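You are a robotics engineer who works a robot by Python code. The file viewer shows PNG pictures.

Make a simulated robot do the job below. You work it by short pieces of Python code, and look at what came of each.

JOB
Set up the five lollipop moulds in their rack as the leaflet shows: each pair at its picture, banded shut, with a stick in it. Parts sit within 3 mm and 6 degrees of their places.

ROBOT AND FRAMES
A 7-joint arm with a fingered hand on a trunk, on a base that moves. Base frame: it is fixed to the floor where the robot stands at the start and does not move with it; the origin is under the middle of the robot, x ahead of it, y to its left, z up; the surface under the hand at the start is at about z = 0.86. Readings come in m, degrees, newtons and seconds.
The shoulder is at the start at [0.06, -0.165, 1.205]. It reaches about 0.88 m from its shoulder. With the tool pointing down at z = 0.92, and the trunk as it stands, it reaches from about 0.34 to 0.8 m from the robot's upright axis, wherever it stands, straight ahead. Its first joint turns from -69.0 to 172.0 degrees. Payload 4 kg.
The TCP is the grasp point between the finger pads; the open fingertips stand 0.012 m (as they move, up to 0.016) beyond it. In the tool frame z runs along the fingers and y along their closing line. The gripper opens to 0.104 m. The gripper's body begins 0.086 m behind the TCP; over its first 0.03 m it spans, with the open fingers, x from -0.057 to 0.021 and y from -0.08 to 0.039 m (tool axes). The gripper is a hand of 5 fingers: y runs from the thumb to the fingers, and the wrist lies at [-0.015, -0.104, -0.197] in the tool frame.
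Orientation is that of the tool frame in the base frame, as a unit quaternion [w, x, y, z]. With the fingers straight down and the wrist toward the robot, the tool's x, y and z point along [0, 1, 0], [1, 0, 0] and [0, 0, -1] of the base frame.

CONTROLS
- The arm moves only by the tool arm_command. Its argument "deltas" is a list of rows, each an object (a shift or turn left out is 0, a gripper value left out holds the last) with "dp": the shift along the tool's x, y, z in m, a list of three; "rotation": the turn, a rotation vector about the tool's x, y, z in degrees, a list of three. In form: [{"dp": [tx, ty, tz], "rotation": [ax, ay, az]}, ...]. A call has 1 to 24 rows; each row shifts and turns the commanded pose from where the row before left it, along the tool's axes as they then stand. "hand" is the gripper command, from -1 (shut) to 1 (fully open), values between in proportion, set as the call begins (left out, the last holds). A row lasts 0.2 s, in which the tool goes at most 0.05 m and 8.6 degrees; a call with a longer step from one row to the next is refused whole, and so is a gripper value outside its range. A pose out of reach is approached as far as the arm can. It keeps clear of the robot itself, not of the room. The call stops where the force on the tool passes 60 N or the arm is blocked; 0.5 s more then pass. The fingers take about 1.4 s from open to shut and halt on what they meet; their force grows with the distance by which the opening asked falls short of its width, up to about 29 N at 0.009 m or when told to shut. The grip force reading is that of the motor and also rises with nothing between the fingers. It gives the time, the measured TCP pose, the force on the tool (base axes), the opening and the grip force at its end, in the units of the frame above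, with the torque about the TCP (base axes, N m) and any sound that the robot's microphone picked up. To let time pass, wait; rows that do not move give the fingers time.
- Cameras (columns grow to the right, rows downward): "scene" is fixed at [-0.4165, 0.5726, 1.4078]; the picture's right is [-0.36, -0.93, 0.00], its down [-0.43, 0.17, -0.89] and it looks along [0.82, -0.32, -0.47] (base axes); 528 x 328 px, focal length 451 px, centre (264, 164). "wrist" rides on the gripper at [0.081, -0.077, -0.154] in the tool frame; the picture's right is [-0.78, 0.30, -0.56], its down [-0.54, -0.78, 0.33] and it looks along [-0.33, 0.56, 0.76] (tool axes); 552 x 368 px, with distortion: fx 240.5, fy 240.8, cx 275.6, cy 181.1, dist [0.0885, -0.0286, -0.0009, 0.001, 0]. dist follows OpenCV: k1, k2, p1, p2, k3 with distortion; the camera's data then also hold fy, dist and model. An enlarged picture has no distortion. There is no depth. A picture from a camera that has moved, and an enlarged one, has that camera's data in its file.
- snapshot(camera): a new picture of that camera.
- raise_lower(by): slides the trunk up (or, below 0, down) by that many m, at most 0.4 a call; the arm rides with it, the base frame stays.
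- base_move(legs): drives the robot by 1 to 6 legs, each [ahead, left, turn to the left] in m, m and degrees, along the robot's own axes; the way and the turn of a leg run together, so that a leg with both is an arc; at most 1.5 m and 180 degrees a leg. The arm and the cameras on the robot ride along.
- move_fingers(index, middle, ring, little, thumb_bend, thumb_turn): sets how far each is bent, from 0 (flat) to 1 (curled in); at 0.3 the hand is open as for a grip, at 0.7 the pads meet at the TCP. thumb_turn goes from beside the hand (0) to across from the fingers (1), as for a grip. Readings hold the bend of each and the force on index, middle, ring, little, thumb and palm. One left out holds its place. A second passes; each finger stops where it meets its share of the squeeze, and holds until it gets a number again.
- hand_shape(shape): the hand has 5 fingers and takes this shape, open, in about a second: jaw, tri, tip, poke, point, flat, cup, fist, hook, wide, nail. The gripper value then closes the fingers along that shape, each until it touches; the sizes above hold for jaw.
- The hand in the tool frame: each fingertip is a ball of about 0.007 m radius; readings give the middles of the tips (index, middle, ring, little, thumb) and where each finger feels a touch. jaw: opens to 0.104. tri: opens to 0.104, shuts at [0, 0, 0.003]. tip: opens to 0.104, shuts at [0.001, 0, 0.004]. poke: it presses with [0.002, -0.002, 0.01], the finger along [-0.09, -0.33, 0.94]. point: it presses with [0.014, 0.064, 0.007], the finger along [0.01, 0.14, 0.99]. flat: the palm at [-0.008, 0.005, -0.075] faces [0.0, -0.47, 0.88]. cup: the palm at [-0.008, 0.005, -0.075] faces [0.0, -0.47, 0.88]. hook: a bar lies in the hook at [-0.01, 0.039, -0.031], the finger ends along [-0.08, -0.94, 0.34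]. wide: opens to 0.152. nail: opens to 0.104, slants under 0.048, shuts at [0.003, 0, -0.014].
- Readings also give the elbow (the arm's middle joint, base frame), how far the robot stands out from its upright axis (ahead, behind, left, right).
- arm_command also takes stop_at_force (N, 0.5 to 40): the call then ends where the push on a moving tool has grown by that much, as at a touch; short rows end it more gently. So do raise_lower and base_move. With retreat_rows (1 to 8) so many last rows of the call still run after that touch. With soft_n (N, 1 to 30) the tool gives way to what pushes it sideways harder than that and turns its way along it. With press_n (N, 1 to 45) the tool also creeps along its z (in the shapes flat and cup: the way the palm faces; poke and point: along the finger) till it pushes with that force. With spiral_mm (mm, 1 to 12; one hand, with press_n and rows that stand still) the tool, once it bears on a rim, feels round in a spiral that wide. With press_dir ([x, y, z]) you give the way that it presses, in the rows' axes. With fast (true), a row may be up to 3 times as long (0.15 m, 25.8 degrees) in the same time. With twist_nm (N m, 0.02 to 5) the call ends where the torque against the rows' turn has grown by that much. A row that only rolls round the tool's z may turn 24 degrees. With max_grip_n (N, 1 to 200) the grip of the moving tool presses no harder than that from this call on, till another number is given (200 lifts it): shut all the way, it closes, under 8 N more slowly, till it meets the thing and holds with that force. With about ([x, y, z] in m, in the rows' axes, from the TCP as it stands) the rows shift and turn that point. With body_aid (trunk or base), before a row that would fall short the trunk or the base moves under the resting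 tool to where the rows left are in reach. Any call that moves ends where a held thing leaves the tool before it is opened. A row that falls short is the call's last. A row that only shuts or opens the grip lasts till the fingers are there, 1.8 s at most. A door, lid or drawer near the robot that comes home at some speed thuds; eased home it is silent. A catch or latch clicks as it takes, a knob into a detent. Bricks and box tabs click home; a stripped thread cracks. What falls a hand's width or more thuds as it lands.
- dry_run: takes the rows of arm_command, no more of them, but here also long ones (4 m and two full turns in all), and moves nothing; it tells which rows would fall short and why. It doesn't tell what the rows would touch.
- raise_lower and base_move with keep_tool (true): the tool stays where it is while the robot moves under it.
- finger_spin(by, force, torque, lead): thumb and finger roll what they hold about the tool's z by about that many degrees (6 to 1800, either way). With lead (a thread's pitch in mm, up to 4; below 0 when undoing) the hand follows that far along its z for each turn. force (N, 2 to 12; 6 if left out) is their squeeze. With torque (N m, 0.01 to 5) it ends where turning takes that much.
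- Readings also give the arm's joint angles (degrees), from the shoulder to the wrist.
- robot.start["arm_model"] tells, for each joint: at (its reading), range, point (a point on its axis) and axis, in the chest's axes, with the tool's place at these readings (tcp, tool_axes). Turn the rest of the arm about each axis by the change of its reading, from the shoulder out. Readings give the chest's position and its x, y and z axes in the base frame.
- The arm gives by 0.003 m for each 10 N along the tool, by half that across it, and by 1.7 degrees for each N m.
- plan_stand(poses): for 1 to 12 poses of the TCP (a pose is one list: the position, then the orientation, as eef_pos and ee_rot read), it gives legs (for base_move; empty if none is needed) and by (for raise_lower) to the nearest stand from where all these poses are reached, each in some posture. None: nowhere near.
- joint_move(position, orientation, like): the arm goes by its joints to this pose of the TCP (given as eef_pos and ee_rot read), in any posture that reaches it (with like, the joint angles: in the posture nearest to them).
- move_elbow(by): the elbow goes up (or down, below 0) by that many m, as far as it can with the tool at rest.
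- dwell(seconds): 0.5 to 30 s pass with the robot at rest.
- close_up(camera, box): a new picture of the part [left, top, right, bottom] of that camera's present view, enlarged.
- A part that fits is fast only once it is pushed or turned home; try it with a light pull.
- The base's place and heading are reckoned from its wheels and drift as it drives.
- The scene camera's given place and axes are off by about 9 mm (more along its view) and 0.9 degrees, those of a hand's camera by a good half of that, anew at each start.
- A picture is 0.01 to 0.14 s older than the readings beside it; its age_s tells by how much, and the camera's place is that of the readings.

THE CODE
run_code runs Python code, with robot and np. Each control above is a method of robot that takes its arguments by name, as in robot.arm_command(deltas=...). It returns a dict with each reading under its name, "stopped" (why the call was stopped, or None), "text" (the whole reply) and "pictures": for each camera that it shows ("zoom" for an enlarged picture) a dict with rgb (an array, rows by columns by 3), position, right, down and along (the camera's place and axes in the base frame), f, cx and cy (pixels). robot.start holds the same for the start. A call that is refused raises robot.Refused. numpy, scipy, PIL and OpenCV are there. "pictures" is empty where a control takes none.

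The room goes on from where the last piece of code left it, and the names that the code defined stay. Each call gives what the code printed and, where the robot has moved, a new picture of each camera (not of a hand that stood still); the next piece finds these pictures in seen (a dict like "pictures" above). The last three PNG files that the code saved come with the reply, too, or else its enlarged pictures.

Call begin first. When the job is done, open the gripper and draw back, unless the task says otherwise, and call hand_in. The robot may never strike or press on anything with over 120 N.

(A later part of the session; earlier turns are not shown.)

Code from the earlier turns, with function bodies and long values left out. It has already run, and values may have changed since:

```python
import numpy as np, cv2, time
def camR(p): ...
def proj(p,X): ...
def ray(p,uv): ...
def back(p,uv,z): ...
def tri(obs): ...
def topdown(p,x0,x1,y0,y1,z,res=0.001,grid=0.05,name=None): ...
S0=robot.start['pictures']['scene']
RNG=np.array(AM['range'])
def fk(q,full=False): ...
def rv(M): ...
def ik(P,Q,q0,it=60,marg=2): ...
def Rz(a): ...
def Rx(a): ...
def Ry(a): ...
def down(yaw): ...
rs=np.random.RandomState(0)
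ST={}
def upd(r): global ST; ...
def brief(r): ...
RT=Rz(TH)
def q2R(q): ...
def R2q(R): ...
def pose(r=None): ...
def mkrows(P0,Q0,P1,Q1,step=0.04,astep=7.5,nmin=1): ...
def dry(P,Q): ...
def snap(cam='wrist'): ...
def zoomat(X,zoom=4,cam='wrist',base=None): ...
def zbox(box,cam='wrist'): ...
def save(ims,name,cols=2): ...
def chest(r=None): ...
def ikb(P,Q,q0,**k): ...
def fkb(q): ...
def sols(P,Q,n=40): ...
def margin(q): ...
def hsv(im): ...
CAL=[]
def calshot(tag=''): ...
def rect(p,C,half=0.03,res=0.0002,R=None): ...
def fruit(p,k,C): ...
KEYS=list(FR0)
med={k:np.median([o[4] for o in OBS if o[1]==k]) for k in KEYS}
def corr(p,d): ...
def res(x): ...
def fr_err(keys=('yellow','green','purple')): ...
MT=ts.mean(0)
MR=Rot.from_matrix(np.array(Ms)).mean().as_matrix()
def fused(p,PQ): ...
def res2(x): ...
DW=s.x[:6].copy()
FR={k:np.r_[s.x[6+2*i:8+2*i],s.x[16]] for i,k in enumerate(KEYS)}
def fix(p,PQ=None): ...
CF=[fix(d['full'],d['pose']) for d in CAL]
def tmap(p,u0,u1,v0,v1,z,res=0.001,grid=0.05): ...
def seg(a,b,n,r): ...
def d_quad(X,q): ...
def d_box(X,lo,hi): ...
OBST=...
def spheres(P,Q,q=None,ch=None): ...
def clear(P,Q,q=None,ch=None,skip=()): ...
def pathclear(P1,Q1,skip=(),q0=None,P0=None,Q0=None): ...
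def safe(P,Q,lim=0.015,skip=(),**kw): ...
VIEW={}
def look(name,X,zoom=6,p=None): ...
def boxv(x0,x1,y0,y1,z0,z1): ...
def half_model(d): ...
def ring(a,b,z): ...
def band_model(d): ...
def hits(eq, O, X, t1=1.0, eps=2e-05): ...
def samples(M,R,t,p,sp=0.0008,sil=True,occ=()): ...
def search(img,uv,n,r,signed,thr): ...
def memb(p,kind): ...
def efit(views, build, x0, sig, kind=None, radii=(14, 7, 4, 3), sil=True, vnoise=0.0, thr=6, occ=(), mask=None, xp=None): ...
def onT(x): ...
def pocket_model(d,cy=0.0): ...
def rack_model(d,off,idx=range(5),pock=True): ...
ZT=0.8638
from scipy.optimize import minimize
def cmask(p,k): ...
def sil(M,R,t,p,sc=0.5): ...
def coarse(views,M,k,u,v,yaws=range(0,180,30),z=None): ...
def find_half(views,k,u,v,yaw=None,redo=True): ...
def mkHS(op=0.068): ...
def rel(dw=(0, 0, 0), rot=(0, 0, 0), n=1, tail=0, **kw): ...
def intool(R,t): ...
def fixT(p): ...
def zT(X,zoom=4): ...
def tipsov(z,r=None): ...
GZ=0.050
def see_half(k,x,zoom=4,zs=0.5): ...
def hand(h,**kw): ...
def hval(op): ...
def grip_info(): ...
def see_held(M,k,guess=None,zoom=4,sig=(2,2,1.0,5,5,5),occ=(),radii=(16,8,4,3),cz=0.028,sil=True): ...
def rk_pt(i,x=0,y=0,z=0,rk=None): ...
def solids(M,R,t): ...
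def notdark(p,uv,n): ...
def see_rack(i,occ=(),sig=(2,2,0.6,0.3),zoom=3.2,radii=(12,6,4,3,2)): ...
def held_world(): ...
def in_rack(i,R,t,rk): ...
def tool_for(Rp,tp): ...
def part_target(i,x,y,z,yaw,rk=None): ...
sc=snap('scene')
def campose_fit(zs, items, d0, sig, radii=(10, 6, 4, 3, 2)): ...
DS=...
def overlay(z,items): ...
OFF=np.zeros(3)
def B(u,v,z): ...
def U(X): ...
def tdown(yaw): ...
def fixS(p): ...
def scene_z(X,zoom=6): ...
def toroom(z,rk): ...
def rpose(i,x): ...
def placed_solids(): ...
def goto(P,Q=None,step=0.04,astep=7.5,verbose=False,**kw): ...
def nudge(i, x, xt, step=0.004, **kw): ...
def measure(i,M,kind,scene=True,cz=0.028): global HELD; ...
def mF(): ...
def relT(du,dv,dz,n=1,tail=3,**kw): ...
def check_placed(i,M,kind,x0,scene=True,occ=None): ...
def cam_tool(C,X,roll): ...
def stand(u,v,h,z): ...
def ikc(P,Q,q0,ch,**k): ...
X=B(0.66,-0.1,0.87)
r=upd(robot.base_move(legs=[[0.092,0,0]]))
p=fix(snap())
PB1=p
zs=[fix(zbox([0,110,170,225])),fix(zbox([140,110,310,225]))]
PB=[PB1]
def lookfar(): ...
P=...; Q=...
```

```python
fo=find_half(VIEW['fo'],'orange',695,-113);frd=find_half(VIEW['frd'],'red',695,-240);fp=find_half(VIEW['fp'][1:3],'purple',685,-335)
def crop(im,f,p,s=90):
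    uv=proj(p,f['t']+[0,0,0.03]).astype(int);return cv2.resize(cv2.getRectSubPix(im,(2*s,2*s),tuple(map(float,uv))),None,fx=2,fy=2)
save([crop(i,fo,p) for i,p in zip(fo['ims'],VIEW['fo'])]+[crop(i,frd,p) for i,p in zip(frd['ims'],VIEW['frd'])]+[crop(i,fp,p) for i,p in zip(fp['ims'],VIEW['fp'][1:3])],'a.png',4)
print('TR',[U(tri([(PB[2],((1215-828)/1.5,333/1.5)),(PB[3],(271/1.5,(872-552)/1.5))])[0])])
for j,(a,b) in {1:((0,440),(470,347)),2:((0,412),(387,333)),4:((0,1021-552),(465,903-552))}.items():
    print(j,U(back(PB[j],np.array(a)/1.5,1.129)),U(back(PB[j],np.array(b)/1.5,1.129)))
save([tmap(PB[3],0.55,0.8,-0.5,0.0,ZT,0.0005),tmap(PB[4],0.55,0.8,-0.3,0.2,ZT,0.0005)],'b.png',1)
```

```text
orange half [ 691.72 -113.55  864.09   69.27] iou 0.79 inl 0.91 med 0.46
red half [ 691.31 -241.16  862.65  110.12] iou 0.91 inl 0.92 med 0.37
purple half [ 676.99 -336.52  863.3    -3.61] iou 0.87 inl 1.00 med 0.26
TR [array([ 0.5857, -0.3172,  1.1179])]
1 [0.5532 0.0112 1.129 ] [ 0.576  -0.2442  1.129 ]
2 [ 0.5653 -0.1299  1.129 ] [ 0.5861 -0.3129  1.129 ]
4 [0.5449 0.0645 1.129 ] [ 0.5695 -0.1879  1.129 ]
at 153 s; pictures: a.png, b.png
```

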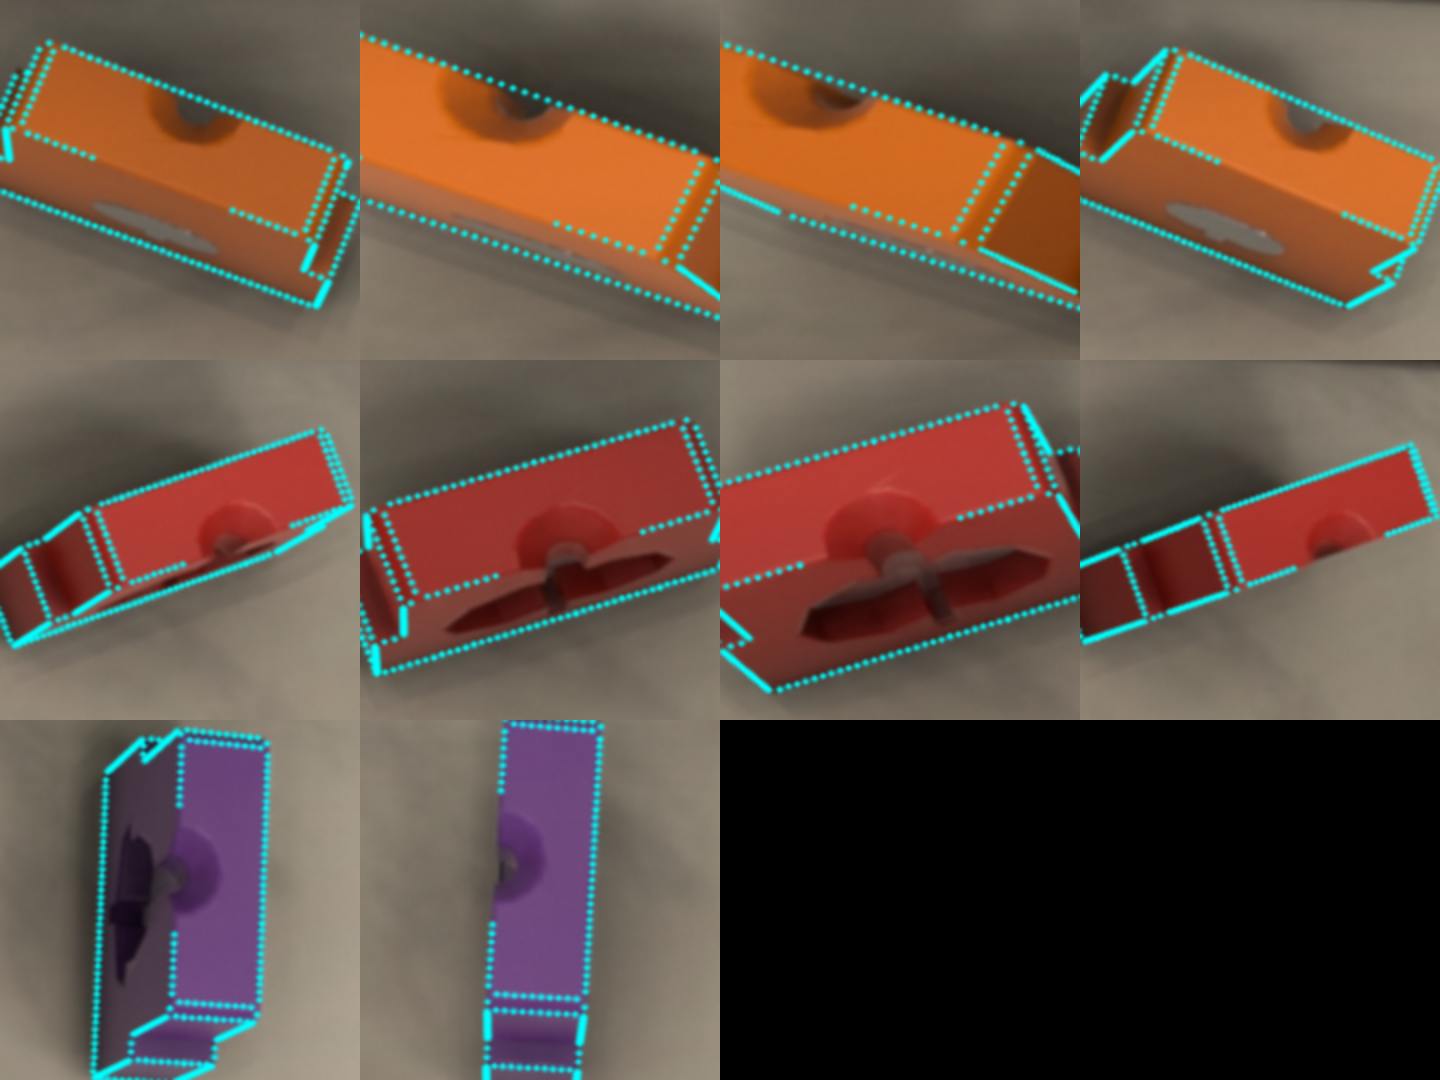

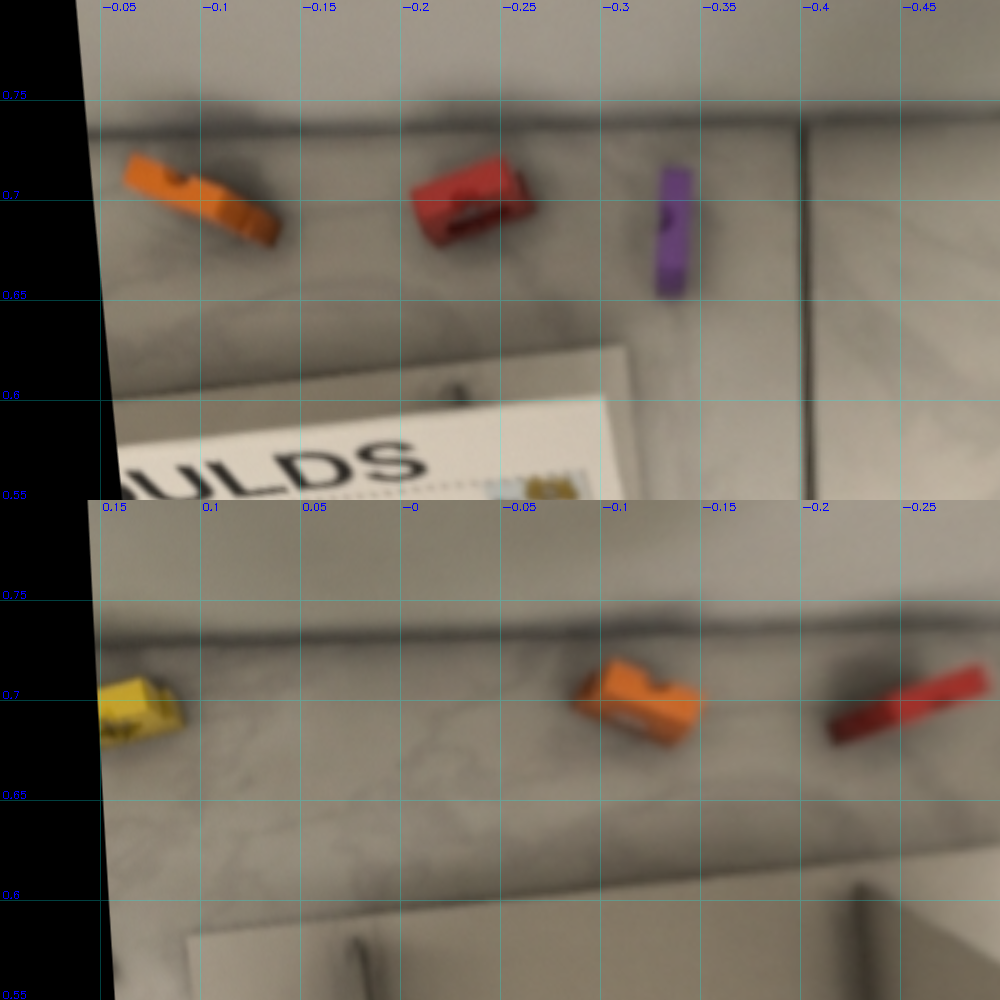

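```python
FRT={k:U(FR[k]) for k in KEYS}
def reloc(keys=KEYS,apply=True):
    global RT,OFF
    for it in range(2):
        p=fix(snap());A=[];Bq=[]
        for k in keys:
            X=B(*FRT[k]);uv=proj(p,X)
            if not(20<uv[0]<530 and 20<uv[1]<350): continue
            z=fix(zoomat(X,float(np.clip(np.linalg.norm(X-p['position'])/0.085,2.5,5)),base=p))
            o=fruit(z,k,X)
            if o is None or abs(o[1]/med[k]-1)>0.09: continue
            A.append(FRT[k][:2]);Bq.append(o[0][:2])
        if len(A)<2: print('reloc: only',len(A));return False
        A=np.array(A);Bq=np.array(Bq);a=A-A.mean(0);b=Bq-Bq.mean(0)
        th=np.degrees(np.arctan2((a[:,0]*b[:,1]-a[:,1]*b[:,0]).sum(),(a*b).sum()));R=Rz(th);off=np.r_[Bq.mean(0)-R[:2,:2]@A.mean(0),0]
        d=(R@FRT['yellow']+off-B(*FRT['yellow']))@RT*1000;dth=th-np.degrees(np.arctan2(RT[1,0],RT[0,0]))
        print('reloc n=%d shift'%len(A),d.round(1),'turn %.2f'%dth)
        if apply: RT=R;OFF=off
        if np.linalg.norm(d)<6: break
    return True
OBST['wall']=lambda X:(0.731-0.018*X[:,1])-X[:,0]
safe(B(0.3,-0.1,1.22),tdown(60))
safe(B(0.26,-0.08,1.1),tdown(75));reloc()
def armov(z):
    im=z['rgb'].copy();P,Q=pose()
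    for s in spheres(P,Q,ST['joint angles']):
        uv=proj(z,s[:3]);d=(s[:3]-z['position'])@z['along']
        if np.abs(uv).max()<3000: cv2.circle(im,(int(uv[0]*8),int(uv[1]*8)),int(8*z['f']*s[3]/d),(0,255,0),1,cv2.LINE_AA,3)
    return im
ims=[]
for yaw,vv in [(90,0.1),(30,0.15)]:
    safe(B(0.29,vv,0.985),tdown(yaw));P,Q=pose()
    z=scene_z(P+Q@[0.0,-0.09,-0.15],2.6);ims+=[cv2.resize(z['rgb'],None,fx=1.5,fy=1.5),cv2.resize(armov(z),None,fx=1.5,fy=1.5)]
save(ims,'a.png')
```

```text
reloc n=4 shift [-0.5  0.4  0. ] turn -0.07
at 161 s; pictures: scene, wrist, a.png
```

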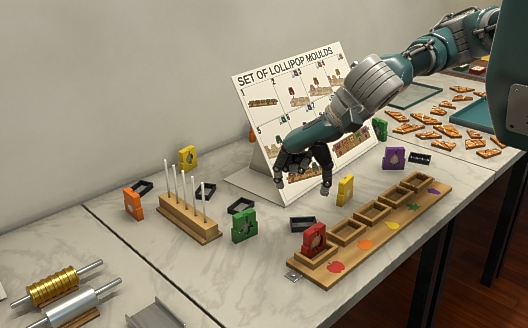

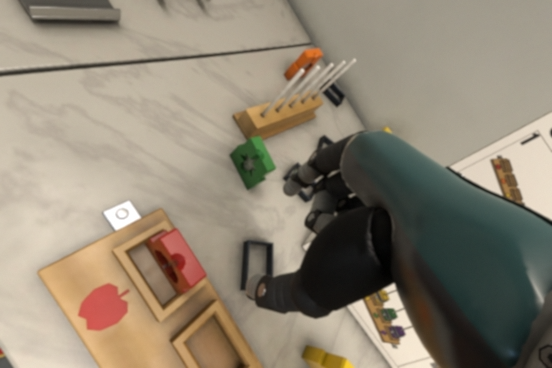

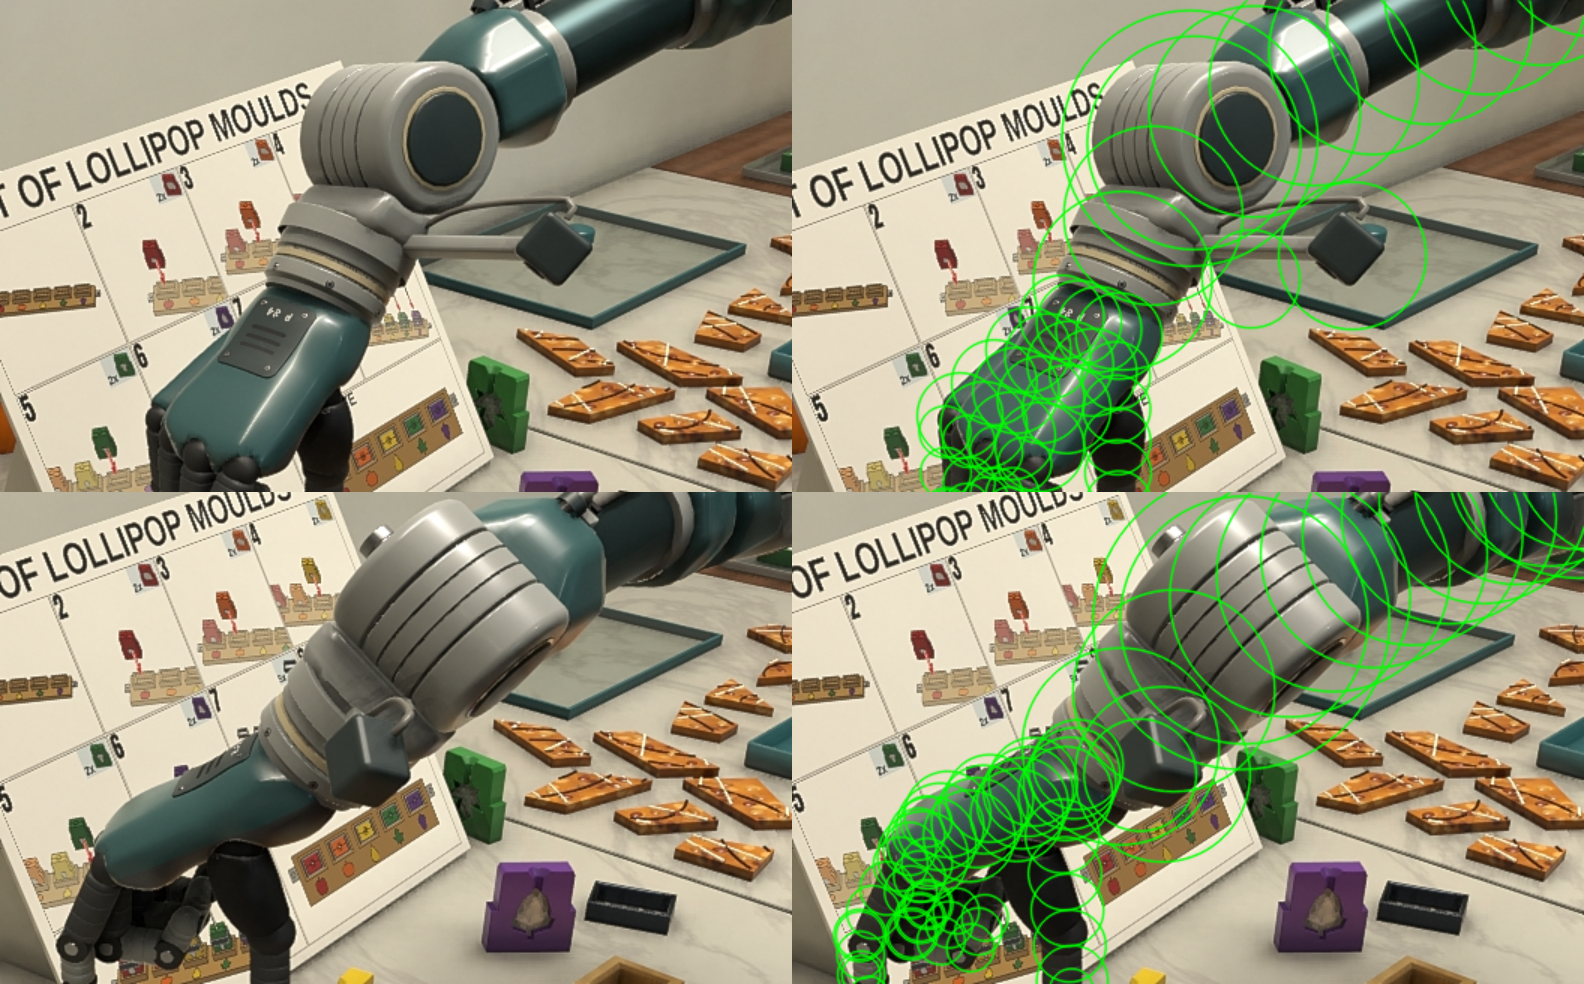

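```python
def rob():
    x,y,h=ST['robot x, y, heading'];return np.r_[U([x,y,0])[:2],h-np.degrees(np.arctan2(RT[1,0],RT[0,0]))]
def wire(p,boxes,sc_=2):
    im=cv2.resize(p['rgb'],None,fx=sc_,fy=sc_)
    for pts,col in boxes:
        pts=np.array(pts);pp=np.concatenate([np.linspace(pts[i],pts[(i+1)%len(pts)],20) for i in range(len(pts))])
        for a in proj(p,pp)*sc_:
            if np.abs(a).max()<5000: cv2.circle(im,(int(a[0]),int(a[1])),1,col,-1)
    return im
def sq(c,h,r,z): return [np.r_[c[:2],0]+Rz(h)@[a*r,b*r,z] for a,b in[(1,1),(1,-1),(-1,-1),(-1,1)]]
c=np.array([-0.2247,-0.0006]);c0=np.array([-0.003,-0.0026])
a=wire(CF[12],[(sq(c,21.8,0.06,z),(0,255,0)) for z in(0.3,0.6,0.86)]+[(sq(c,21.8,0.24,0.15),(255,255,0))])
b=wire(corr(S0,DS),[(sq(c0,0.3,0.06,z),(0,255,0)) for z in(0.6,0.75,0.86)]+[(sq(c0,0.3,0.12,z),(255,255,0)) for z in(0.95,1.25)])
save([a,b],'a.png',1)
print(rob())
```

```text
[-0.1161  0.0775 -0.1266]
at 161 s; pictures: a.png
```

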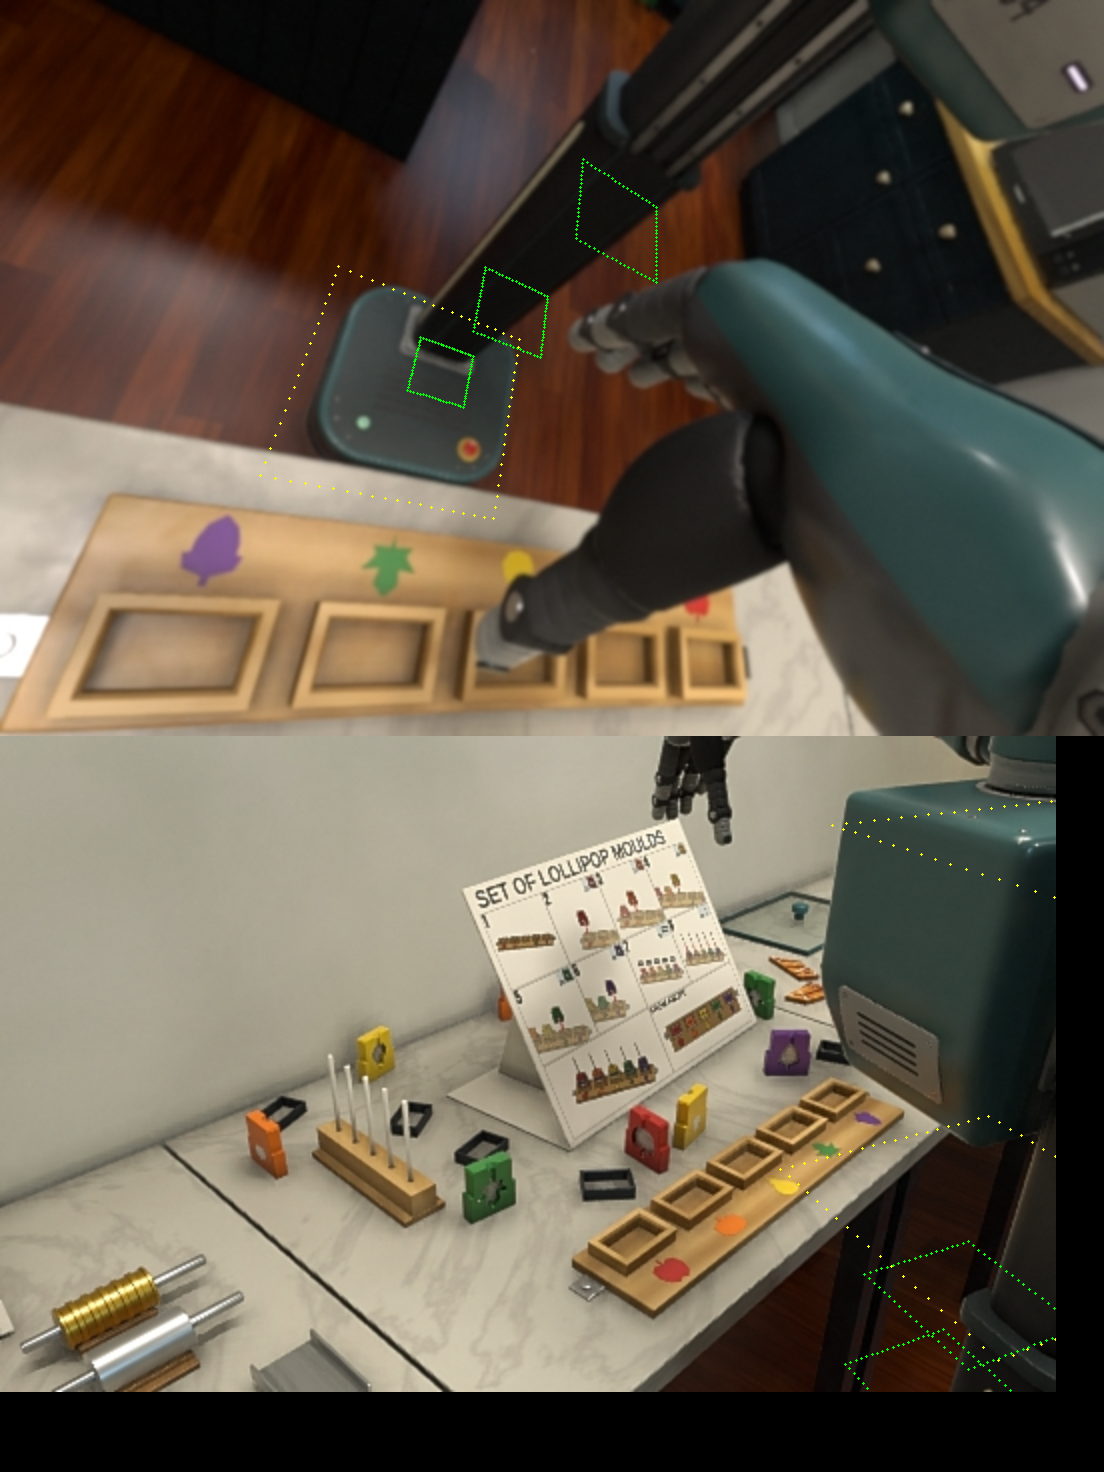

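```python
def mkHS(op=0.068):
    y=op/2+0.007
    H=seg([0,y,0.003],[0,y+0.008,-0.018],3,0.009)+seg([0,y+0.008,-0.018],[0.003,y+0.008,-0.04],3,0.011)+seg([0.003,y+0.008,-0.04],[0.006,0.03,-0.08],4,0.012)
    for x in [-0.011,-0.028,-0.043]: H+=seg([x,0.03,-0.08],[x,0.028,-0.037],3,0.012)+seg([x,0.028,-0.037],[x,0.0,-0.034],3,0.011)
    for x in [0.004,-0.011,-0.028,-0.04]: H+=seg([x,0.02,-0.085],[x*0.7-0.004,-0.04,-0.12],4,0.018)
    H+=seg([0,-y,0.003],[0,-y-0.008,-0.025],3,0.010)+seg([0,-y-0.008,-0.03],[0,-0.04,-0.1],5,0.016)
    H+=[np.r_[-0.015,-0.06,-0.138,0.037],np.r_[-0.015,-0.08,-0.165,0.038],np.r_[-0.015,-0.104,-0.197,0.053],np.r_[0.087,-0.087,-0.166,0.025],np.r_[0.045,-0.08,-0.157,0.018]]
    return np.array(H)
HS=mkHS()
def spheres(P,Q,q=None,ch=None):
    S=np.c_[P+HS[:,:3]@Q.T,HS[:,3]]
    if q is not None:
        c,C=ch or chest();pts=c+fk(q,True)[2]@C.T
        t=np.linspace(0,1,14)[:,None];t2=np.linspace(0,1,8)[:,None]
        S=np.vstack([S,np.c_[pts[3]+(pts[5]-pts[3])*t,np.where(t<0.35,0.058,0.044)],np.c_[pts[1]+(pts[3]-pts[1])*t2,np.full((8,1),0.065)]])
    return S
def d_seg(X,a,b):
    a=np.array(a);b=np.array(b);t=np.clip((X-a)@(b-a)/((b-a)@(b-a)),0,1);return np.linalg.norm(X-a-t[:,None]*(b-a),axis=1)
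OBST['props']=lambda X:np.minimum(d_seg(X,[0.585,0.022,0.866],[0.54,0.017,1.11]),d_seg(X,[0.61,-0.228,0.866],[0.565,-0.233,1.11]))-0.005
def orient(yaw,a=0,b=0): return tdown(yaw)@Ry(a)@Rx(b)     # a: about the closing line; b: about the tool's x
def grasp_search(u,v,yaw,amax=40,bmax=8,n=14,ulim=0.07,fixed=None):
    P=B(u,v,ZT+GZ);out=[]
    def un(x): return stand(*x[:4]),x[4],x[5],x[6:13]
    sc_=np.r_[0.1,0.1,30,0.1,20,20,[40]*7]
    def eq(y):
        ch,a,b,q=un(y*sc_);p,R=fk(q);return np.r_[(ch[0]+ch[1]@p-P)*10,rv(orient(yaw,a,b).T@ch[1]@R)]
    def cl(y):
        ch,a,b,q=un(y*sc_);p,R=fk(q);S=spheres(ch[0]+ch[1]@p,ch[1]@R,q,ch);X=U(S[:,:3])
        d=np.concatenate([OBST[k](X)-S[:,3] for k in('leaflet','wall','props')]);return -np.log(np.exp(-d/0.003).sum())*0.003
    bd=np.array([(-0.15,ulim),(-0.06,0.06),(-30,45),(1.2,1.40),(-amax,amax),(-bmax,bmax)]+[(l+12,h-12) for l,h in RNG])
    if fixed is not None: bd[:4]=np.array(fixed)[:,None]+[-1e-6,1e-6]
    for i in range(n):
        x0=np.r_[0.03,0,rs.uniform(0,30),1.38,rs.uniform(-20,20),0,[70,60,-90,60,90,-50,0]+rs.randn(7)*[20,20,25,20,60,20,60]];x0=np.clip(x0,bd[:,0],bd[:,1])
        x0[6:]=ikc(P,orient(yaw,x0[4]),x0[6:],stand(*x0[:4]),marg=12)[0]
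        s=minimize(lambda y:-cl(y)*30+0.01*(y[4]**2+4*y[5]**2),x0/sc_,method='SLSQP',bounds=bd/sc_[:,None],constraints=[dict(type='eq',fun=eq)],options=dict(maxiter=60))
        if np.abs(eq(s.x)).max()<2e-3: out.append((cl(s.x),s.x*sc_))
    out.sort(key=lambda o:-o[0])
    for c,x in out[:3]:
        ch=stand(*x[:4]);print('  ',x[:4].round(2),x[4:6].round(0),x[6:].round(0),clear(P,orient(yaw,*x[4:6]),x[6:],ch,skip=('sticks',)))
    return out
t=time.time()
for nm,u,v,yaw in [('red',0.6913,-0.2412,110.1),('orange',0.6917,-0.1136,69.3),('purple',0.677,-0.3365,-3.6)]:
    print(nm);grasp_search(u,v,yaw,n=6)
print(time.time()-t)
```

```text
red
   [ 0.07 -0.06 17.79  1.27] [-37.   0.] [  58.   77.  -84.   85.  143.  -40. -135.] {'leaflet': 0.028, 'wall': 0.019, 'props': 0.022}
   [ 0.07 -0.06 -1.84  1.2 ] [-37.   0.] [  52.   47.  -49.   80.  104.  -65. -110.] {'leaflet': 0.029, 'wall': 0.019, 'props': 0.022}
   [ 0.07 -0.06 17.41  1.38] [-37.  -0.] [  42.   66.  -76.   70.  150.  -40. -151.] {'leaflet': 0.028, 'wall': 0.019, 'props': 0.022}
orange
   [ 0.07  0.02 45.    1.4 ] [-16.   6.] [  62.   90. -119.   90.  129.    1.  -67.] {'leaflet': -0.009, 'wall': -0.012, 'props': 0.023}
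   [ 0.07  0.01 45.    1.4 ] [-16.   6.] [  48.   90. -104.   90.  146.    1.  -85.] {'leaflet': -0.009, 'wall': -0.012, 'props': 0.023}
   [-0.01 -0.05 25.83  1.4 ] [-14.   6.] [  81.   47. -135.   62.  152.  -12.  -76.] {'leaflet': -0.012, 'wall': -0.013, 'props': 0.018}
purple
   [ 0.04 -0.01 14.18  1.38] [ 9. -1.] [  73.   70. -119.   75.   48.   -9.   71.] {'leaflet': -0.0, 'wall': 0.001, 'props': 0.014}
   [ 0.05 -0.02  8.49  1.38] [ 9. -1.] [  76.   61. -123.   74.   43.  -10.   78.] {'leaflet': -0.0, 'wall': 0.001, 'props': 0.014}
   [ 0.04 -0.01  1.8   1.38] [ 9. -1.] [  73.   53. -115.   68.   68.  -13.   49.] {'leaflet': -0.0, 'wall': 0.001, 'props': 0.014}
4.792192459106445
at 161 s; pictures: none, as the robot has not moved
```

```python
hand(hval(0.058))
safe(B(0.27,0.12,1.1),tdown(70))
def toolgrid(z,ax1,ax2,c,half=0.11,res=0.0004):
    P,Q=pose();a=np.arange(-half,half,res);A,Bb=np.meshgrid(a,a)
    L=np.array(c)+A[...,None]*np.eye(3)[ax1]+Bb[...,None]*np.eye(3)[ax2];uv=proj(z,P+L@Q.T).astype(np.float32)
    im=cv2.remap(np.ascontiguousarray(z['rgb']),uv[...,0],uv[...,1],cv2.INTER_CUBIC);im=np.clip((im/255.)**0.7*255,0,255).astype(np.uint8);ov=im.copy()
    for g in np.arange(-0.3,0.3,0.02):
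        i=int(round((g-c[ax1]+half)/res));j=int(round((g-c[ax2]+half)/res))
        cv2.line(ov,(i,0),(i,len(a)),(255,0,0),1);cv2.line(ov,(0,j),(len(a),j),(255,0,0),1)
    im=cv2.addWeighted(im,0.7,ov,0.3,0)
    for g in np.arange(-0.3,0.3,0.02):
        i=int(round((g-c[ax1]+half)/res));j=int(round((g-c[ax2]+half)/res))
        cv2.putText(im,'%d'%round(g*1000),(i+1,10),0,0.35,(0,0,255),1);cv2.putText(im,'%d'%round(g*1000),(1,j-1),0,0.35,(0,0,255),1)
    return im
C0=B(0.27,0.14,1.12);d=fixS(sc)['position']-C0;d/=np.linalg.norm(d)
dn=np.array([0,0,-1.])-d*(-d[2]);dn/=np.linalg.norm(dn)
ims=[]
c=np.array([-0.015,0,-0.07])
for nm,Q,ax in [('y',np.c_[np.cross(d,dn),d,dn],(0,2)),('x',np.c_[d,np.cross(dn,d),dn],(1,2))]:
    try: safe(C0-Q@c,Q,lim=0.02,verbose=True)
    except RuntimeError as e: print(nm,e);continue
    z=scene_z(C0,2.6);ims.append(toolgrid(z,*ax,c+([0,0.02,0] if nm=='y' else [0.015,0,0])))
save(ims,'a.png')
```

```text
at [0.2413 0.1508 1.0556] err mm [-0.5  0.2  0.6] deg 0.47 F [-1.9, -0.4, 0.0] q [65.1, 33.5, -80.9, 102.1, 125.1, -66.4, -76.0]
at [0.2456 0.1708 1.0591] err mm [ 1.1  0.  -1.5] deg 0.34 F [0.6, 1.0, -0.5] q [73.9, 38.3, -92.9, 130.7, 49.3, -52.3, 68.5]
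at 170 s; pictures: scene, wrist, a.png
```

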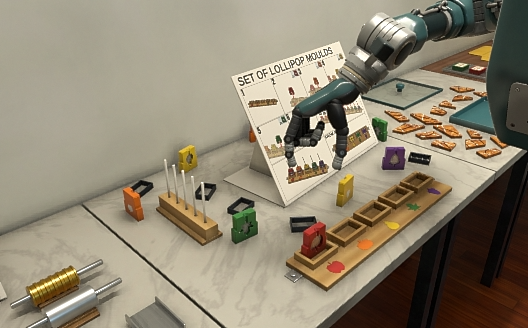

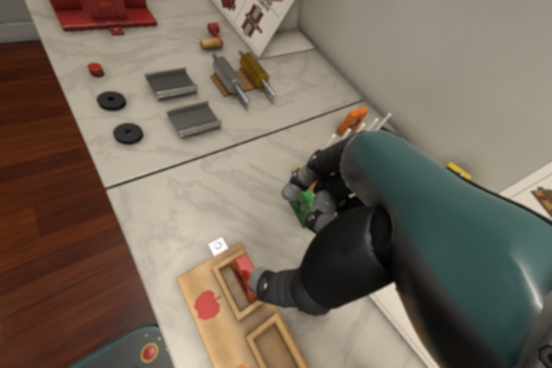

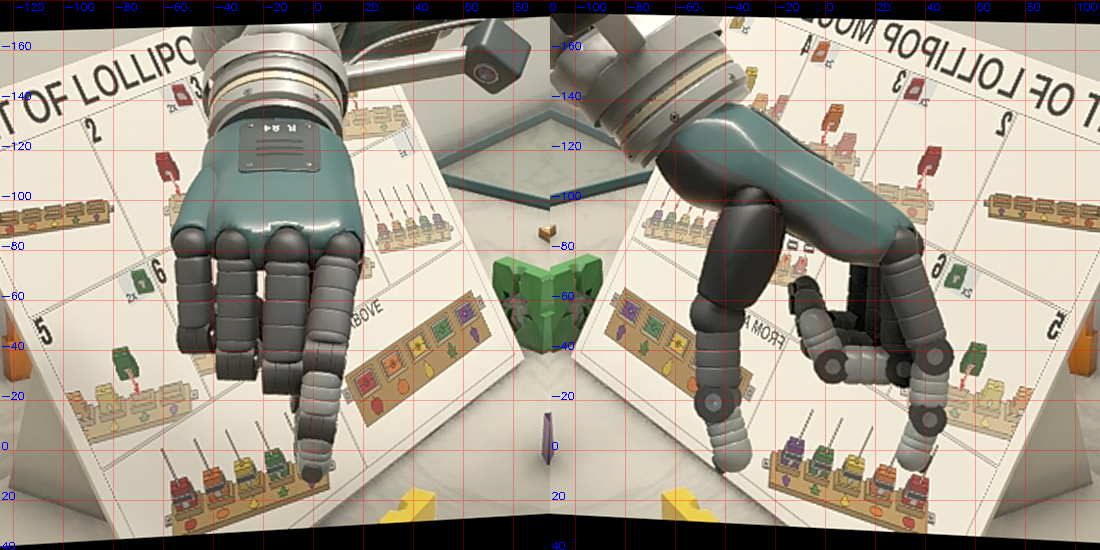

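```python
def mkHS(op=0.058):
    y=op/2+0.007;k=y-0.036
    H=seg([0,y,0.003],[0.001,0.042+0.9*k,-0.012],3,0.008)+seg([0.002,0.043+0.8*k,-0.02],[0.005,0.044+0.6*k,-0.038],3,0.0095)+seg([0.006,0.042+0.5*k,-0.046],[0.012,0.031,-0.08],5,0.009)
    for m,p_,d in [([-0.012,0.032,-0.082],[-0.013,0.03,-0.031],[-0.01,0.003,-0.033]),([-0.033,0.028,-0.082],[-0.031,0.025,-0.036],[-0.027,0,-0.04]),([-0.05,0.02,-0.083],[-0.047,0.018,-0.046],[-0.04,-0.002,-0.048])]:
        H+=seg(m,p_,5,0.009)+seg(p_,d,3,0.009)[1:]
    for x0,x1 in [(0.005,0.0),(-0.017,-0.015),(-0.039,-0.029)]: H+=seg([x0,0.018,-0.089],[x1,-0.045,-0.12],5,0.016)
    H+=seg([0,-y,0.003],[0,-0.045-0.8*k,-0.02],3,0.009)+seg([0,-0.044-0.7*k,-0.03],[0,-0.042-0.4*k,-0.055],3,0.011)+seg([0,-0.036,-0.07],[0,-0.03,-0.095],3,0.016)
    H+=[np.r_[-0.015,-0.06,-0.14,0.035],np.r_[-0.015,-0.078,-0.163,0.036],np.r_[-0.015,-0.104,-0.197,0.053],np.r_[0.085,-0.083,-0.162,0.023],np.r_[0.05,-0.08,-0.158,0.014],np.r_[0.025,-0.075,-0.152,0.014]]
    return np.array(H)
HS=mkHS()
def base_ok(x):
    # distances (m) of the base from the legs, and of the column from the table's edge
    R=Rz(x[2])[:2,:2];o=[]
    for lv in(0.365,0.425,-0.375,-0.435):
        L=(np.array([0.2,lv])-x[:2])@R;d=np.abs(L)-0.16
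        o.append(np.linalg.norm(np.maximum(d,0))+min(d.max(),0)-0.08-0.045)
    col=np.array([[-0.02,0.085],[-0.02,-0.085],[-0.18,0.085],[-0.18,-0.085]])@R.T+x[:2]
    return np.r_[o,0.133-col[:,0]]
def grasp_search(u,v,yaw,op,amax=75,bmax=10,cmax=5,n=14,fixed=None,vr=(-0.9,0.9),hr=(-70,90),others=(),gz=GZ,show=2):
    global HS
    HS=mkHS(op);P=B(u,v,ZT+gz);out=[]
    sc_=np.r_[0.1,0.1,30,0.1,20,20,20,[40]*7]
    def un(x): return stand(*x[:4]),orient(yaw+x[6],x[4],x[5]),x[7:14]
    def eq(y):
        ch,Q,q=un(y*sc_);p,R=fk(q);return np.r_[(ch[0]+ch[1]@p-P)*10,rv(Q.T@ch[1]@R)]
    def ds(y):
        ch,Q,q=un(y*sc_);p,R=fk(q);S=spheres(ch[0]+ch[1]@p,ch[1]@R,q,ch);X=U(S[:,:3])
        d={k:OBST[k](X)-S[:,3] for k in OBST};d['table']=X[:,2]-ZT-S[:,3]
        for j,o in enumerate(others): d['o%d'%j]=d_box(X,[o[0]-0.025,o[1]-0.028,0.8],[o[0]+0.025,o[1]+0.028,0.922])-S[:,3]
        return d
    def cl(y):
        d=np.concatenate(list(ds(y).values()));m=d.min();return m-np.log(np.exp(-(d-m)/0.002).sum())*0.002
    bd=np.array([(-0.3,0.12),vr,hr,(1.2,1.40),(-amax,amax),(-bmax,bmax),(-cmax,cmax)]+[(l+12,h-12) for l,h in RNG])
    if fixed is not None: bd[:4]=np.array(fixed)[:,None]+[-1e-6,1e-6]
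    for i in range(n):
        x0=np.r_[[[0.05,0,rs.uniform(-30,40)],[0.05,0,rs.uniform(-30,40)],[-0.1,0.4,-20],[-0.1,-0.4,40],[0.05,-0.75,60],[0.05,0.75,-40]][i%6],1.35,rs.uniform(-amax,amax),0,0,[70,60,-90,60,0,0,0]+rs.randn(7)*[20,20,25,20,90,50,90]];x0=np.clip(x0,bd[:,0],bd[:,1])
        x0[7:]=ikc(P,orient(yaw,x0[4]),x0[7:],stand(*x0[:4]),marg=12)[0]
        s=minimize(lambda y:-cl(y)*30+0.005*(y[4]**2+10*y[5]**2+20*y[6]**2),x0/sc_,method='SLSQP',bounds=bd/sc_[:,None],constraints=[dict(type='eq',fun=eq),dict(type='ineq',fun=lambda y:(base_ok((y*sc_)[:3])-0.03)*10)],options=dict(maxiter=80))
        if np.abs(eq(s.x)).max()<2e-3 and base_ok(s.x[:3]*sc_[:3]).min()>0.02: out.append((cl(s.x),s.x*sc_))
    out.sort(key=lambda o:-o[0])
    for c,x in out[:show]: print('  ',x[:4].round(2),x[4:7].round(0),x[7:].round(0),{k:round(float(d.min()),3) for k,d in ds(x/sc_).items() if d.min()<0.05})
    return out
t=time.time()
for nm,u,v,yaw in [('orange',0.6917,-0.1136,69.3),('purple',0.677,-0.3365,-3.6),('red',0.6913,-0.2412,110.1)]:
    for dy,op in [(0,0.056),(180,0.056),(90,0.026),(-90,0.026)]:
        print(nm,(yaw+dy+180)%360-180,op);grasp_search(u,v,yaw+dy,op,n=18)
print(time.time()-t)
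```

```text
orange 69.30000000000001 0.056
   [ 0.04 -0.04 57.15  1.4 ] [-18.  10.   5.] [ 14.  93. -78.  88. 115.   6. -47.] {'leaflet': -0.003, 'wall': -0.005, 'props': 0.03, 'table': 0.034}
   [ 0.04 -0.05 56.64  1.4 ] [-18.   9.   5.] [ 37.  93. -98.  88. 125.   4. -59.] {'leaflet': -0.003, 'wall': -0.005, 'props': 0.03, 'table': 0.034}
orange -110.69999999999999 0.056
   [ 0.04 -0.03 59.24  1.4 ] [35.  1. -5.] [  73.   68. -135.   80.   71.  -74. -146.] {'leaflet': 0.005, 'wall': 0.005, 'props': 0.015, 'table': 0.039}
   [-0.03  0.06 90.    1.39] [28. 10. -5.] [  15.   87. -133.   65.  145.  -16.  160.] {'leaflet': -0.0, 'wall': -0.001, 'props': 0.014, 'table': 0.034}
orange 159.3 0.026
   [ 0.02 -0.75 85.44  1.2 ] [-67.  10.  -5.] [  48.   52.  -25.   28.  122.  -43. -160.] {'leaflet': 0.049, 'wall': 0.013, 'props': 0.037, 'table': 0.016}
   [ 0.02 -0.76 83.08  1.2 ] [-67.  10.  -5.] [  70.   51. -101.   22.   15.   39.    2.] {'leaflet': 0.044, 'wall': 0.013, 'props': 0.037, 'table': 0.016}
orange -20.69999999999999 0.026
   [ 0.03  0.07 66.67  1.28] [-12.  -2.  -5.] [ -54.  126.  -58.  103.    6.  -21. -160.] {'leaflet': -0.004, 'wall': -0.005, 'props': 0.025, 'table': 0.037}
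   [ 0.05  0.09 54.3   1.25] [-3.  5. -5.] [ -0. 120. -67. 106.  49. -26. 123.] {'leaflet': -0.007, 'wall': -0.008, 'table': 0.037}
purple -3.5999999999999943 0.056
   [-0.2  -0.4  41.8   1.32] [ 58. -10.  -5.] [  60.   48. -117.   30.  -90.  -24.  -84.] {'wall': 0.017, 'table': 0.026}
   [-0.05 -0.72 66.82  1.4 ] [ 54. -10.  -5.] [ 32.  48. -63.  51. 152.  35.   2.] {'leaflet': 0.042, 'wall': 0.016, 'table': 0.032}
purple 176.39999999999998 0.056
   [ 0.04 -0.76 50.67  1.31] [-75.  10.  -5.] [  60.   28. -100.   19.   15.   66.  -24.] {'wall': -0.027, 'table': -0.01}
   [ 0.04 -0.75 54.49  1.33] [-75.  10.  -5.] [ 51.  31. -64.  18. -17.  68. -20.] {'wall': -0.027, 'table': -0.01}
purple 86.39999999999998 0.026
   [-0.02  0.02 60.41  1.33] [-55.  -0.   3.] [131. 108. 122.  34. -90. -78. 160.] {'leaflet': 0.048, 'wall': 0.049, 'table': 0.039}
   [-0.26 -0.56 65.24  1.24] [-47.   1.   1.] [  58.   58.  -64.   18.  129.  -25. -113.] {'leaflet': 0.05, 'wall': 0.048, 'table': 0.039}
purple -93.6 0.026
   [ 0.03 -0.04 64.62  1.38] [16.  2. -5.] [ -50.  101.  -49.   81. -101.   24.    5.] {'leaflet': -0.01, 'wall': -0.01, 'props': -0.004, 'table': 0.038}
   [ 0.03  0.01 65.18  1.39] [14.  7. -5.] [  40.   96. -135.   71.   91.  -19.  160.] {'leaflet': -0.011, 'wall': -0.013, 'props': 0.002, 'table': 0.037}
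red 110.10000000000002 0.056
   [ 0.03 -0.71 65.23  1.36] [-34.  -2.  -5.] [  74.   45. -122.   52. -150.   -3. -148.] {'leaflet': 0.029, 'wall': 0.024, 'props': 0.026, 'table': 0.037}
   [-0.11 -0.74 89.35  1.2 ] [-34.  -2.  -5.] [ 50.  64. -17.  20. -93.  48.  83.] {'leaflet': 0.029, 'wall': 0.024, 'props': 0.026, 'table': 0.037}
red -69.89999999999998 0.056
   [ 0.04 -0.04 59.06  1.4 ] [6. 4. 5.] [  73.   96. -135.   87.   50.  -47.  151.] {'leaflet': -0.009, 'wall': -0.01, 'props': 0.022, 'table': 0.037}
   [ 0.07 -0.08 33.5   1.4 ] [8. 7. 5.] [  83.   66. -135.   91.   51.  -57.  152.] {'leaflet': -0.008, 'wall': -0.01, 'props': 0.013, 'table': 0.035}
red -159.89999999999998 0.026
   [ 0.03  0.05 70.93  1.36] [59. 10.  5.] [  44.   80. -135.   60.  -84.   62.   49.] {'leaflet': 0.009, 'wall': 0.006, 'props': 0.024, 'table': 0.022}
   [ 0.03  0.   68.84  1.36] [59. 10.  5.] [  53.   77. -135.   62.  -89.   70.   52.] {'leaflet': 0.009, 'wall': 0.006, 'props': 0.024, 'table': 0.022}
red 20.099999999999994 0.026
   [-0.   -0.77 57.76  1.33] [ 29. -10.  -5.] [  73.   20. -131.   24. -120.   15.  -63.] {'leaflet': 0.001, 'wall': 0.004, 'props': 0.009, 'table': 0.035}
   [ 0.01 -0.76 59.77  1.35] [ 29. -10.  -5.] [  67.   29. -104.   35. -149.   23.  -60.] {'leaflet': 0.001, 'wall': 0.004, 'props': 0.008, 'table': 0.035}
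127.62738156318665
at 170 s; pictures: none, as the robot has not moved
```

```python
t=time.time()
RES={}
for dy,op,cm in [(0,0.058,10),(180,0.058,10),(90,0.026,20),(-90,0.026,20)]:
    for bm in [20,30]:
        print('orange',(69.3+dy+180)%360-180,op,bm);RES[dy,bm]=grasp_search(0.6917,-0.1136,69.3+dy,op,n=24,bmax=bm,cmax=cm,show=3)
print(time.time()-t)
```

```text
orange 69.30000000000001 0.058 20
   [ 0.07 -0.08 34.39  1.29] [-18.   8.  10.] [-54. 128.  -1. 103. 135.   6. -54.] {'leaflet': -0.001, 'wall': -0.003, 'props': 0.024, 'table': 0.035}
   [ 0.04 -0.03 61.54  1.4 ] [-17.   5.  10.] [  68.   98. -135.   82.   51.   16.   11.] {'leaflet': -0.001, 'wall': -0.003, 'props': 0.021, 'table': 0.036}
   [ 0.04 -0.03 56.26  1.4 ] [-17.   7.  10.] [  74.   95. -135.   85. -147.   -8. -154.] {'leaflet': -0.001, 'wall': -0.004, 'props': 0.025, 'table': 0.035}
orange 69.30000000000001 0.058 30
   [ 0.03 -0.71 70.24  1.2 ] [-13. -18.   9.] [ 57.  36. -28.  42.  55. -40. -31.] {'leaflet': -0.002, 'wall': -0.003, 'props': -0.003, 'table': 0.028}
   [ 0.05 -0.06 50.05  1.4 ] [-17.   7.  10.] [  75.   87. -130.   88.  -32.    1.   90.] {'leaflet': -0.002, 'wall': -0.004, 'props': 0.023, 'table': 0.035}
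   [ 0.12 -0.03 -2.26  1.4 ] [-15.   4.  10.] [  83.   26. -135.   78.  131.   -8.  -69.] {'leaflet': -0.004, 'wall': -0.005, 'props': 0.016, 'table': 0.037}
orange -110.69999999999999 0.058 20
   [ 0.03  0.09 64.46  1.4 ] [ 43.  -3. -10.] [  60.   78. -135.   74. -108.   66.   39.] {'leaflet': 0.008, 'wall': 0.008, 'props': 0.021, 'table': 0.037}
   [ 0.04 -0.04 59.7   1.4 ] [ 37.   4. -10.] [  73.   68. -135.   78. -107.   74.   37.] {'leaflet': 0.007, 'wall': 0.007, 'props': 0.018, 'table': 0.038}
   [ 0.04 -0.05 56.36  1.4 ] [ 36.   4. -10.] [  74.   64. -135.   78. -107.   75.   37.] {'leaflet': 0.007, 'wall': 0.007, 'props': 0.018, 'table': 0.037}
orange -110.69999999999999 0.058 30
   [-0.11  0.23 90.    1.2 ] [ 47. -25.  10.] [ -34.   79. -111.   34.  152.  -40.  160.] {'leaflet': 0.007, 'wall': 0.01, 'sticks': 0.042, 'props': 0.025, 'table': 0.029}
   [ 0.04 -0.04 60.91  1.4 ] [ 38.   2. -10.] [  72.   67. -135.   77. -106.   75.   38.] {'leaflet': 0.007, 'wall': 0.007, 'props': 0.02, 'table': 0.039}
   [ 0.04 -0.05 55.11  1.4 ] [ 37.   4. -10.] [  74.   61. -135.   77. -106.   76.   38.] {'leaflet': 0.007, 'wall': 0.007, 'props': 0.018, 'table': 0.038}
orange 159.3 0.026 20
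   [ 0.05  0.06 48.17  1.39] [-32.  20. -13.] [ 72.  41. 135.  69. -74. -88. 135.] {'leaflet': 0.022, 'wall': 0.017, 'props': 0.023, 'table': 0.034}
   [ 0.03 -0.72 74.62  1.22] [-59.  15. -10.] [ 51.  43. -33.  41. -86.  34.  53.] {'leaflet': 0.023, 'wall': 0.016, 'props': 0.023, 'table': 0.038}
   [ 0.03  0.09 70.44  1.4 ] [-30.  20. -13.] [ -12.   82. -108.   48.   68.   72.  -36.] {'leaflet': 0.021, 'wall': 0.017, 'props': 0.021, 'table': 0.034}
orange 159.3 0.026 30
   [ 0.04 -0.   63.3   1.4 ] [-30.  22. -10.] [  46.   94. -127.   69.   31.   42.  -27.] {'leaflet': 0.022, 'wall': 0.017, 'props': 0.023, 'table': 0.033}
   [ 0.04 -0.04 63.36  1.4 ] [-29.  23. -10.] [  63.   95. -135.   73.   19.   36.  -18.] {'leaflet': 0.021, 'wall': 0.017, 'props': 0.023, 'table': 0.033}
   [ 0.04 -0.01 58.96  1.4 ] [-28.  23.  -9.] [  44.   93. -114.   74.   13.   34.  -15.] {'leaflet': 0.022, 'wall': 0.017, 'props': 0.022, 'table': 0.033}
orange -20.69999999999999 0.026 20
   [ 0.07 -0.08 38.33  1.4 ] [ -4.  -1. -20.] [  83.   52. -135.   88.   52.  -67.  139.] {'leaflet': -0.001, 'wall': -0.002, 'props': 0.035, 'table': 0.038}
   [ 0.04 -0.04 59.49  1.4 ] [ -4.   0. -20.] [  73.   85. -129.   91.   46.  -58.  136.] {'leaflet': -0.002, 'wall': -0.002, 'props': 0.038, 'table': 0.038}
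   [ 0.02  0.1  40.89  1.4 ] [-72.   2.  -1.] [  34.   16.   37.   29.   90.   77. -147.] {'leaflet': -0.035, 'wall': -0.029, 'props': 0.014, 'table': -0.003}
orange -20.69999999999999 0.026 30
   [ 0.05 -0.74 54.5   1.23] [70. 12.  7.] [  71.   13. -108.   25.  -14.  -17. -155.] {'leaflet': 0.005, 'wall': -0.002, 'props': -0.002, 'table': 0.011}
   [ 0.06 -0.07 44.09  1.38] [ -2.   2. -20.] [  86.   65. -135.   94.   50.  -65.  137.] {'leaflet': -0.001, 'wall': -0.002, 'props': 0.044, 'table': 0.038}
   [-0.12  0.24 90.    1.2 ] [-68. -14.   5.] [-42.  82. -98.  45. -96.  20. -90.] {'leaflet': -0.003, 'wall': -0.004, 'sticks': 0.049, 'props': -0.002, 'table': -0.001}
125.4221670627594
at 170 s; pictures: none, as the robot has not moved
```

```python
HS=mkHS(0.058)
safe(B(0.3,-0.05,1.22),tdown(20))
Q=RT@Ry(-60)@down(0);print(RT.T@Q)
safe(B(0.66,-0.15,1.25),Q,verbose=True)
r=goto(B(0.74,-0.15,1.25),Q,step=0.004,stop_at_force=1.5);print(r['text'])
P,Q=pose();print(U(P+Q@np.array(ST['fingertips'][0])))
rel(RT@[-0.04,0,0],n=2)
```

```text
[[-0.     0.5    0.866]
 [ 1.    -0.     0.   ]
 [ 0.     0.866 -0.5  ]]
at [ 0.6606 -0.1506  1.2491] err mm [ 0.6 -0.6 -0.9] deg 0.41 F [-0.8, -0.2, -0.6] q [70.5, 51.0, -73.2, 89.9, -22.1, -37.4, 97.4]
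STOPPED stopped in row 14: the force on the tool changed by as much as was asked; the commanded pose now lies on the row's line, as far along as the tool got
at [ 0.7058 -0.1504  1.2498] err mm [-34.2  -0.4  -0.2] deg 0.30 F [-0.8, -1.0, -0.1] q [71.7, 43.9, -71.6, 77.0, -24.1, -31.0, 97.1]
time_s: 177.8
eef_pos: [0.7101, 0.1245, 1.2498]
ee_rot: [0.282, 0.485, 0.717, 0.413]
ft_force: [-0.8, -1.0, -0.1]
torque: [-0.01, -0.02, 0.02]
opening: 0.0576
grasp_force: 0.0
shape: tip
bend: [0.48, 0.93, 0.95, 0.96, 0.47, 1.0]
finger forces: [0.7, 0.0, 0.1, 0.0, 0.1, 0.0]
fingertips: [[0.0007, 0.0351, 0.004], [-0.0087, -0.0044, -0.0466], [-0.0251, -0.0071, -0.0551], [-0.0362, -0.0084, -0.062], [0.0002, -0.0368, 0.0035]]
touch: [[0.0036, 0.0394, 0.0115], -, -, -, -]
joint angles: [71.7, 43.9, -71.6, 77.0, -24.1, -31.0, 97.1]
elbow: [0.2942, -0.2114, 1.251]
joints allow a turn about the tool's z of: [170.0, -320.0]
trunk travel left (down, up): [-0.823, 0.087]
robot x, y, heading: [-0.1374, 0.029, 21.8]
stands out: [0.851, 0.24, 0.24, 0.465]
chest position: [-0.1309, 0.0308, 1.3285]
chest axes: [[0.9285, 0.3713, -0.003], [-0.3713, 0.9285, 0.0029], [0.0039, -0.0016, 1.0]]
stopped in row 14: the force on the tool changed by as much as was asked; the commanded pose now lies on the row's line, as far along as the tool got
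[ 0.7268 -0.1496  1.2782]
at 179 s; pictures: scene, wrist
```

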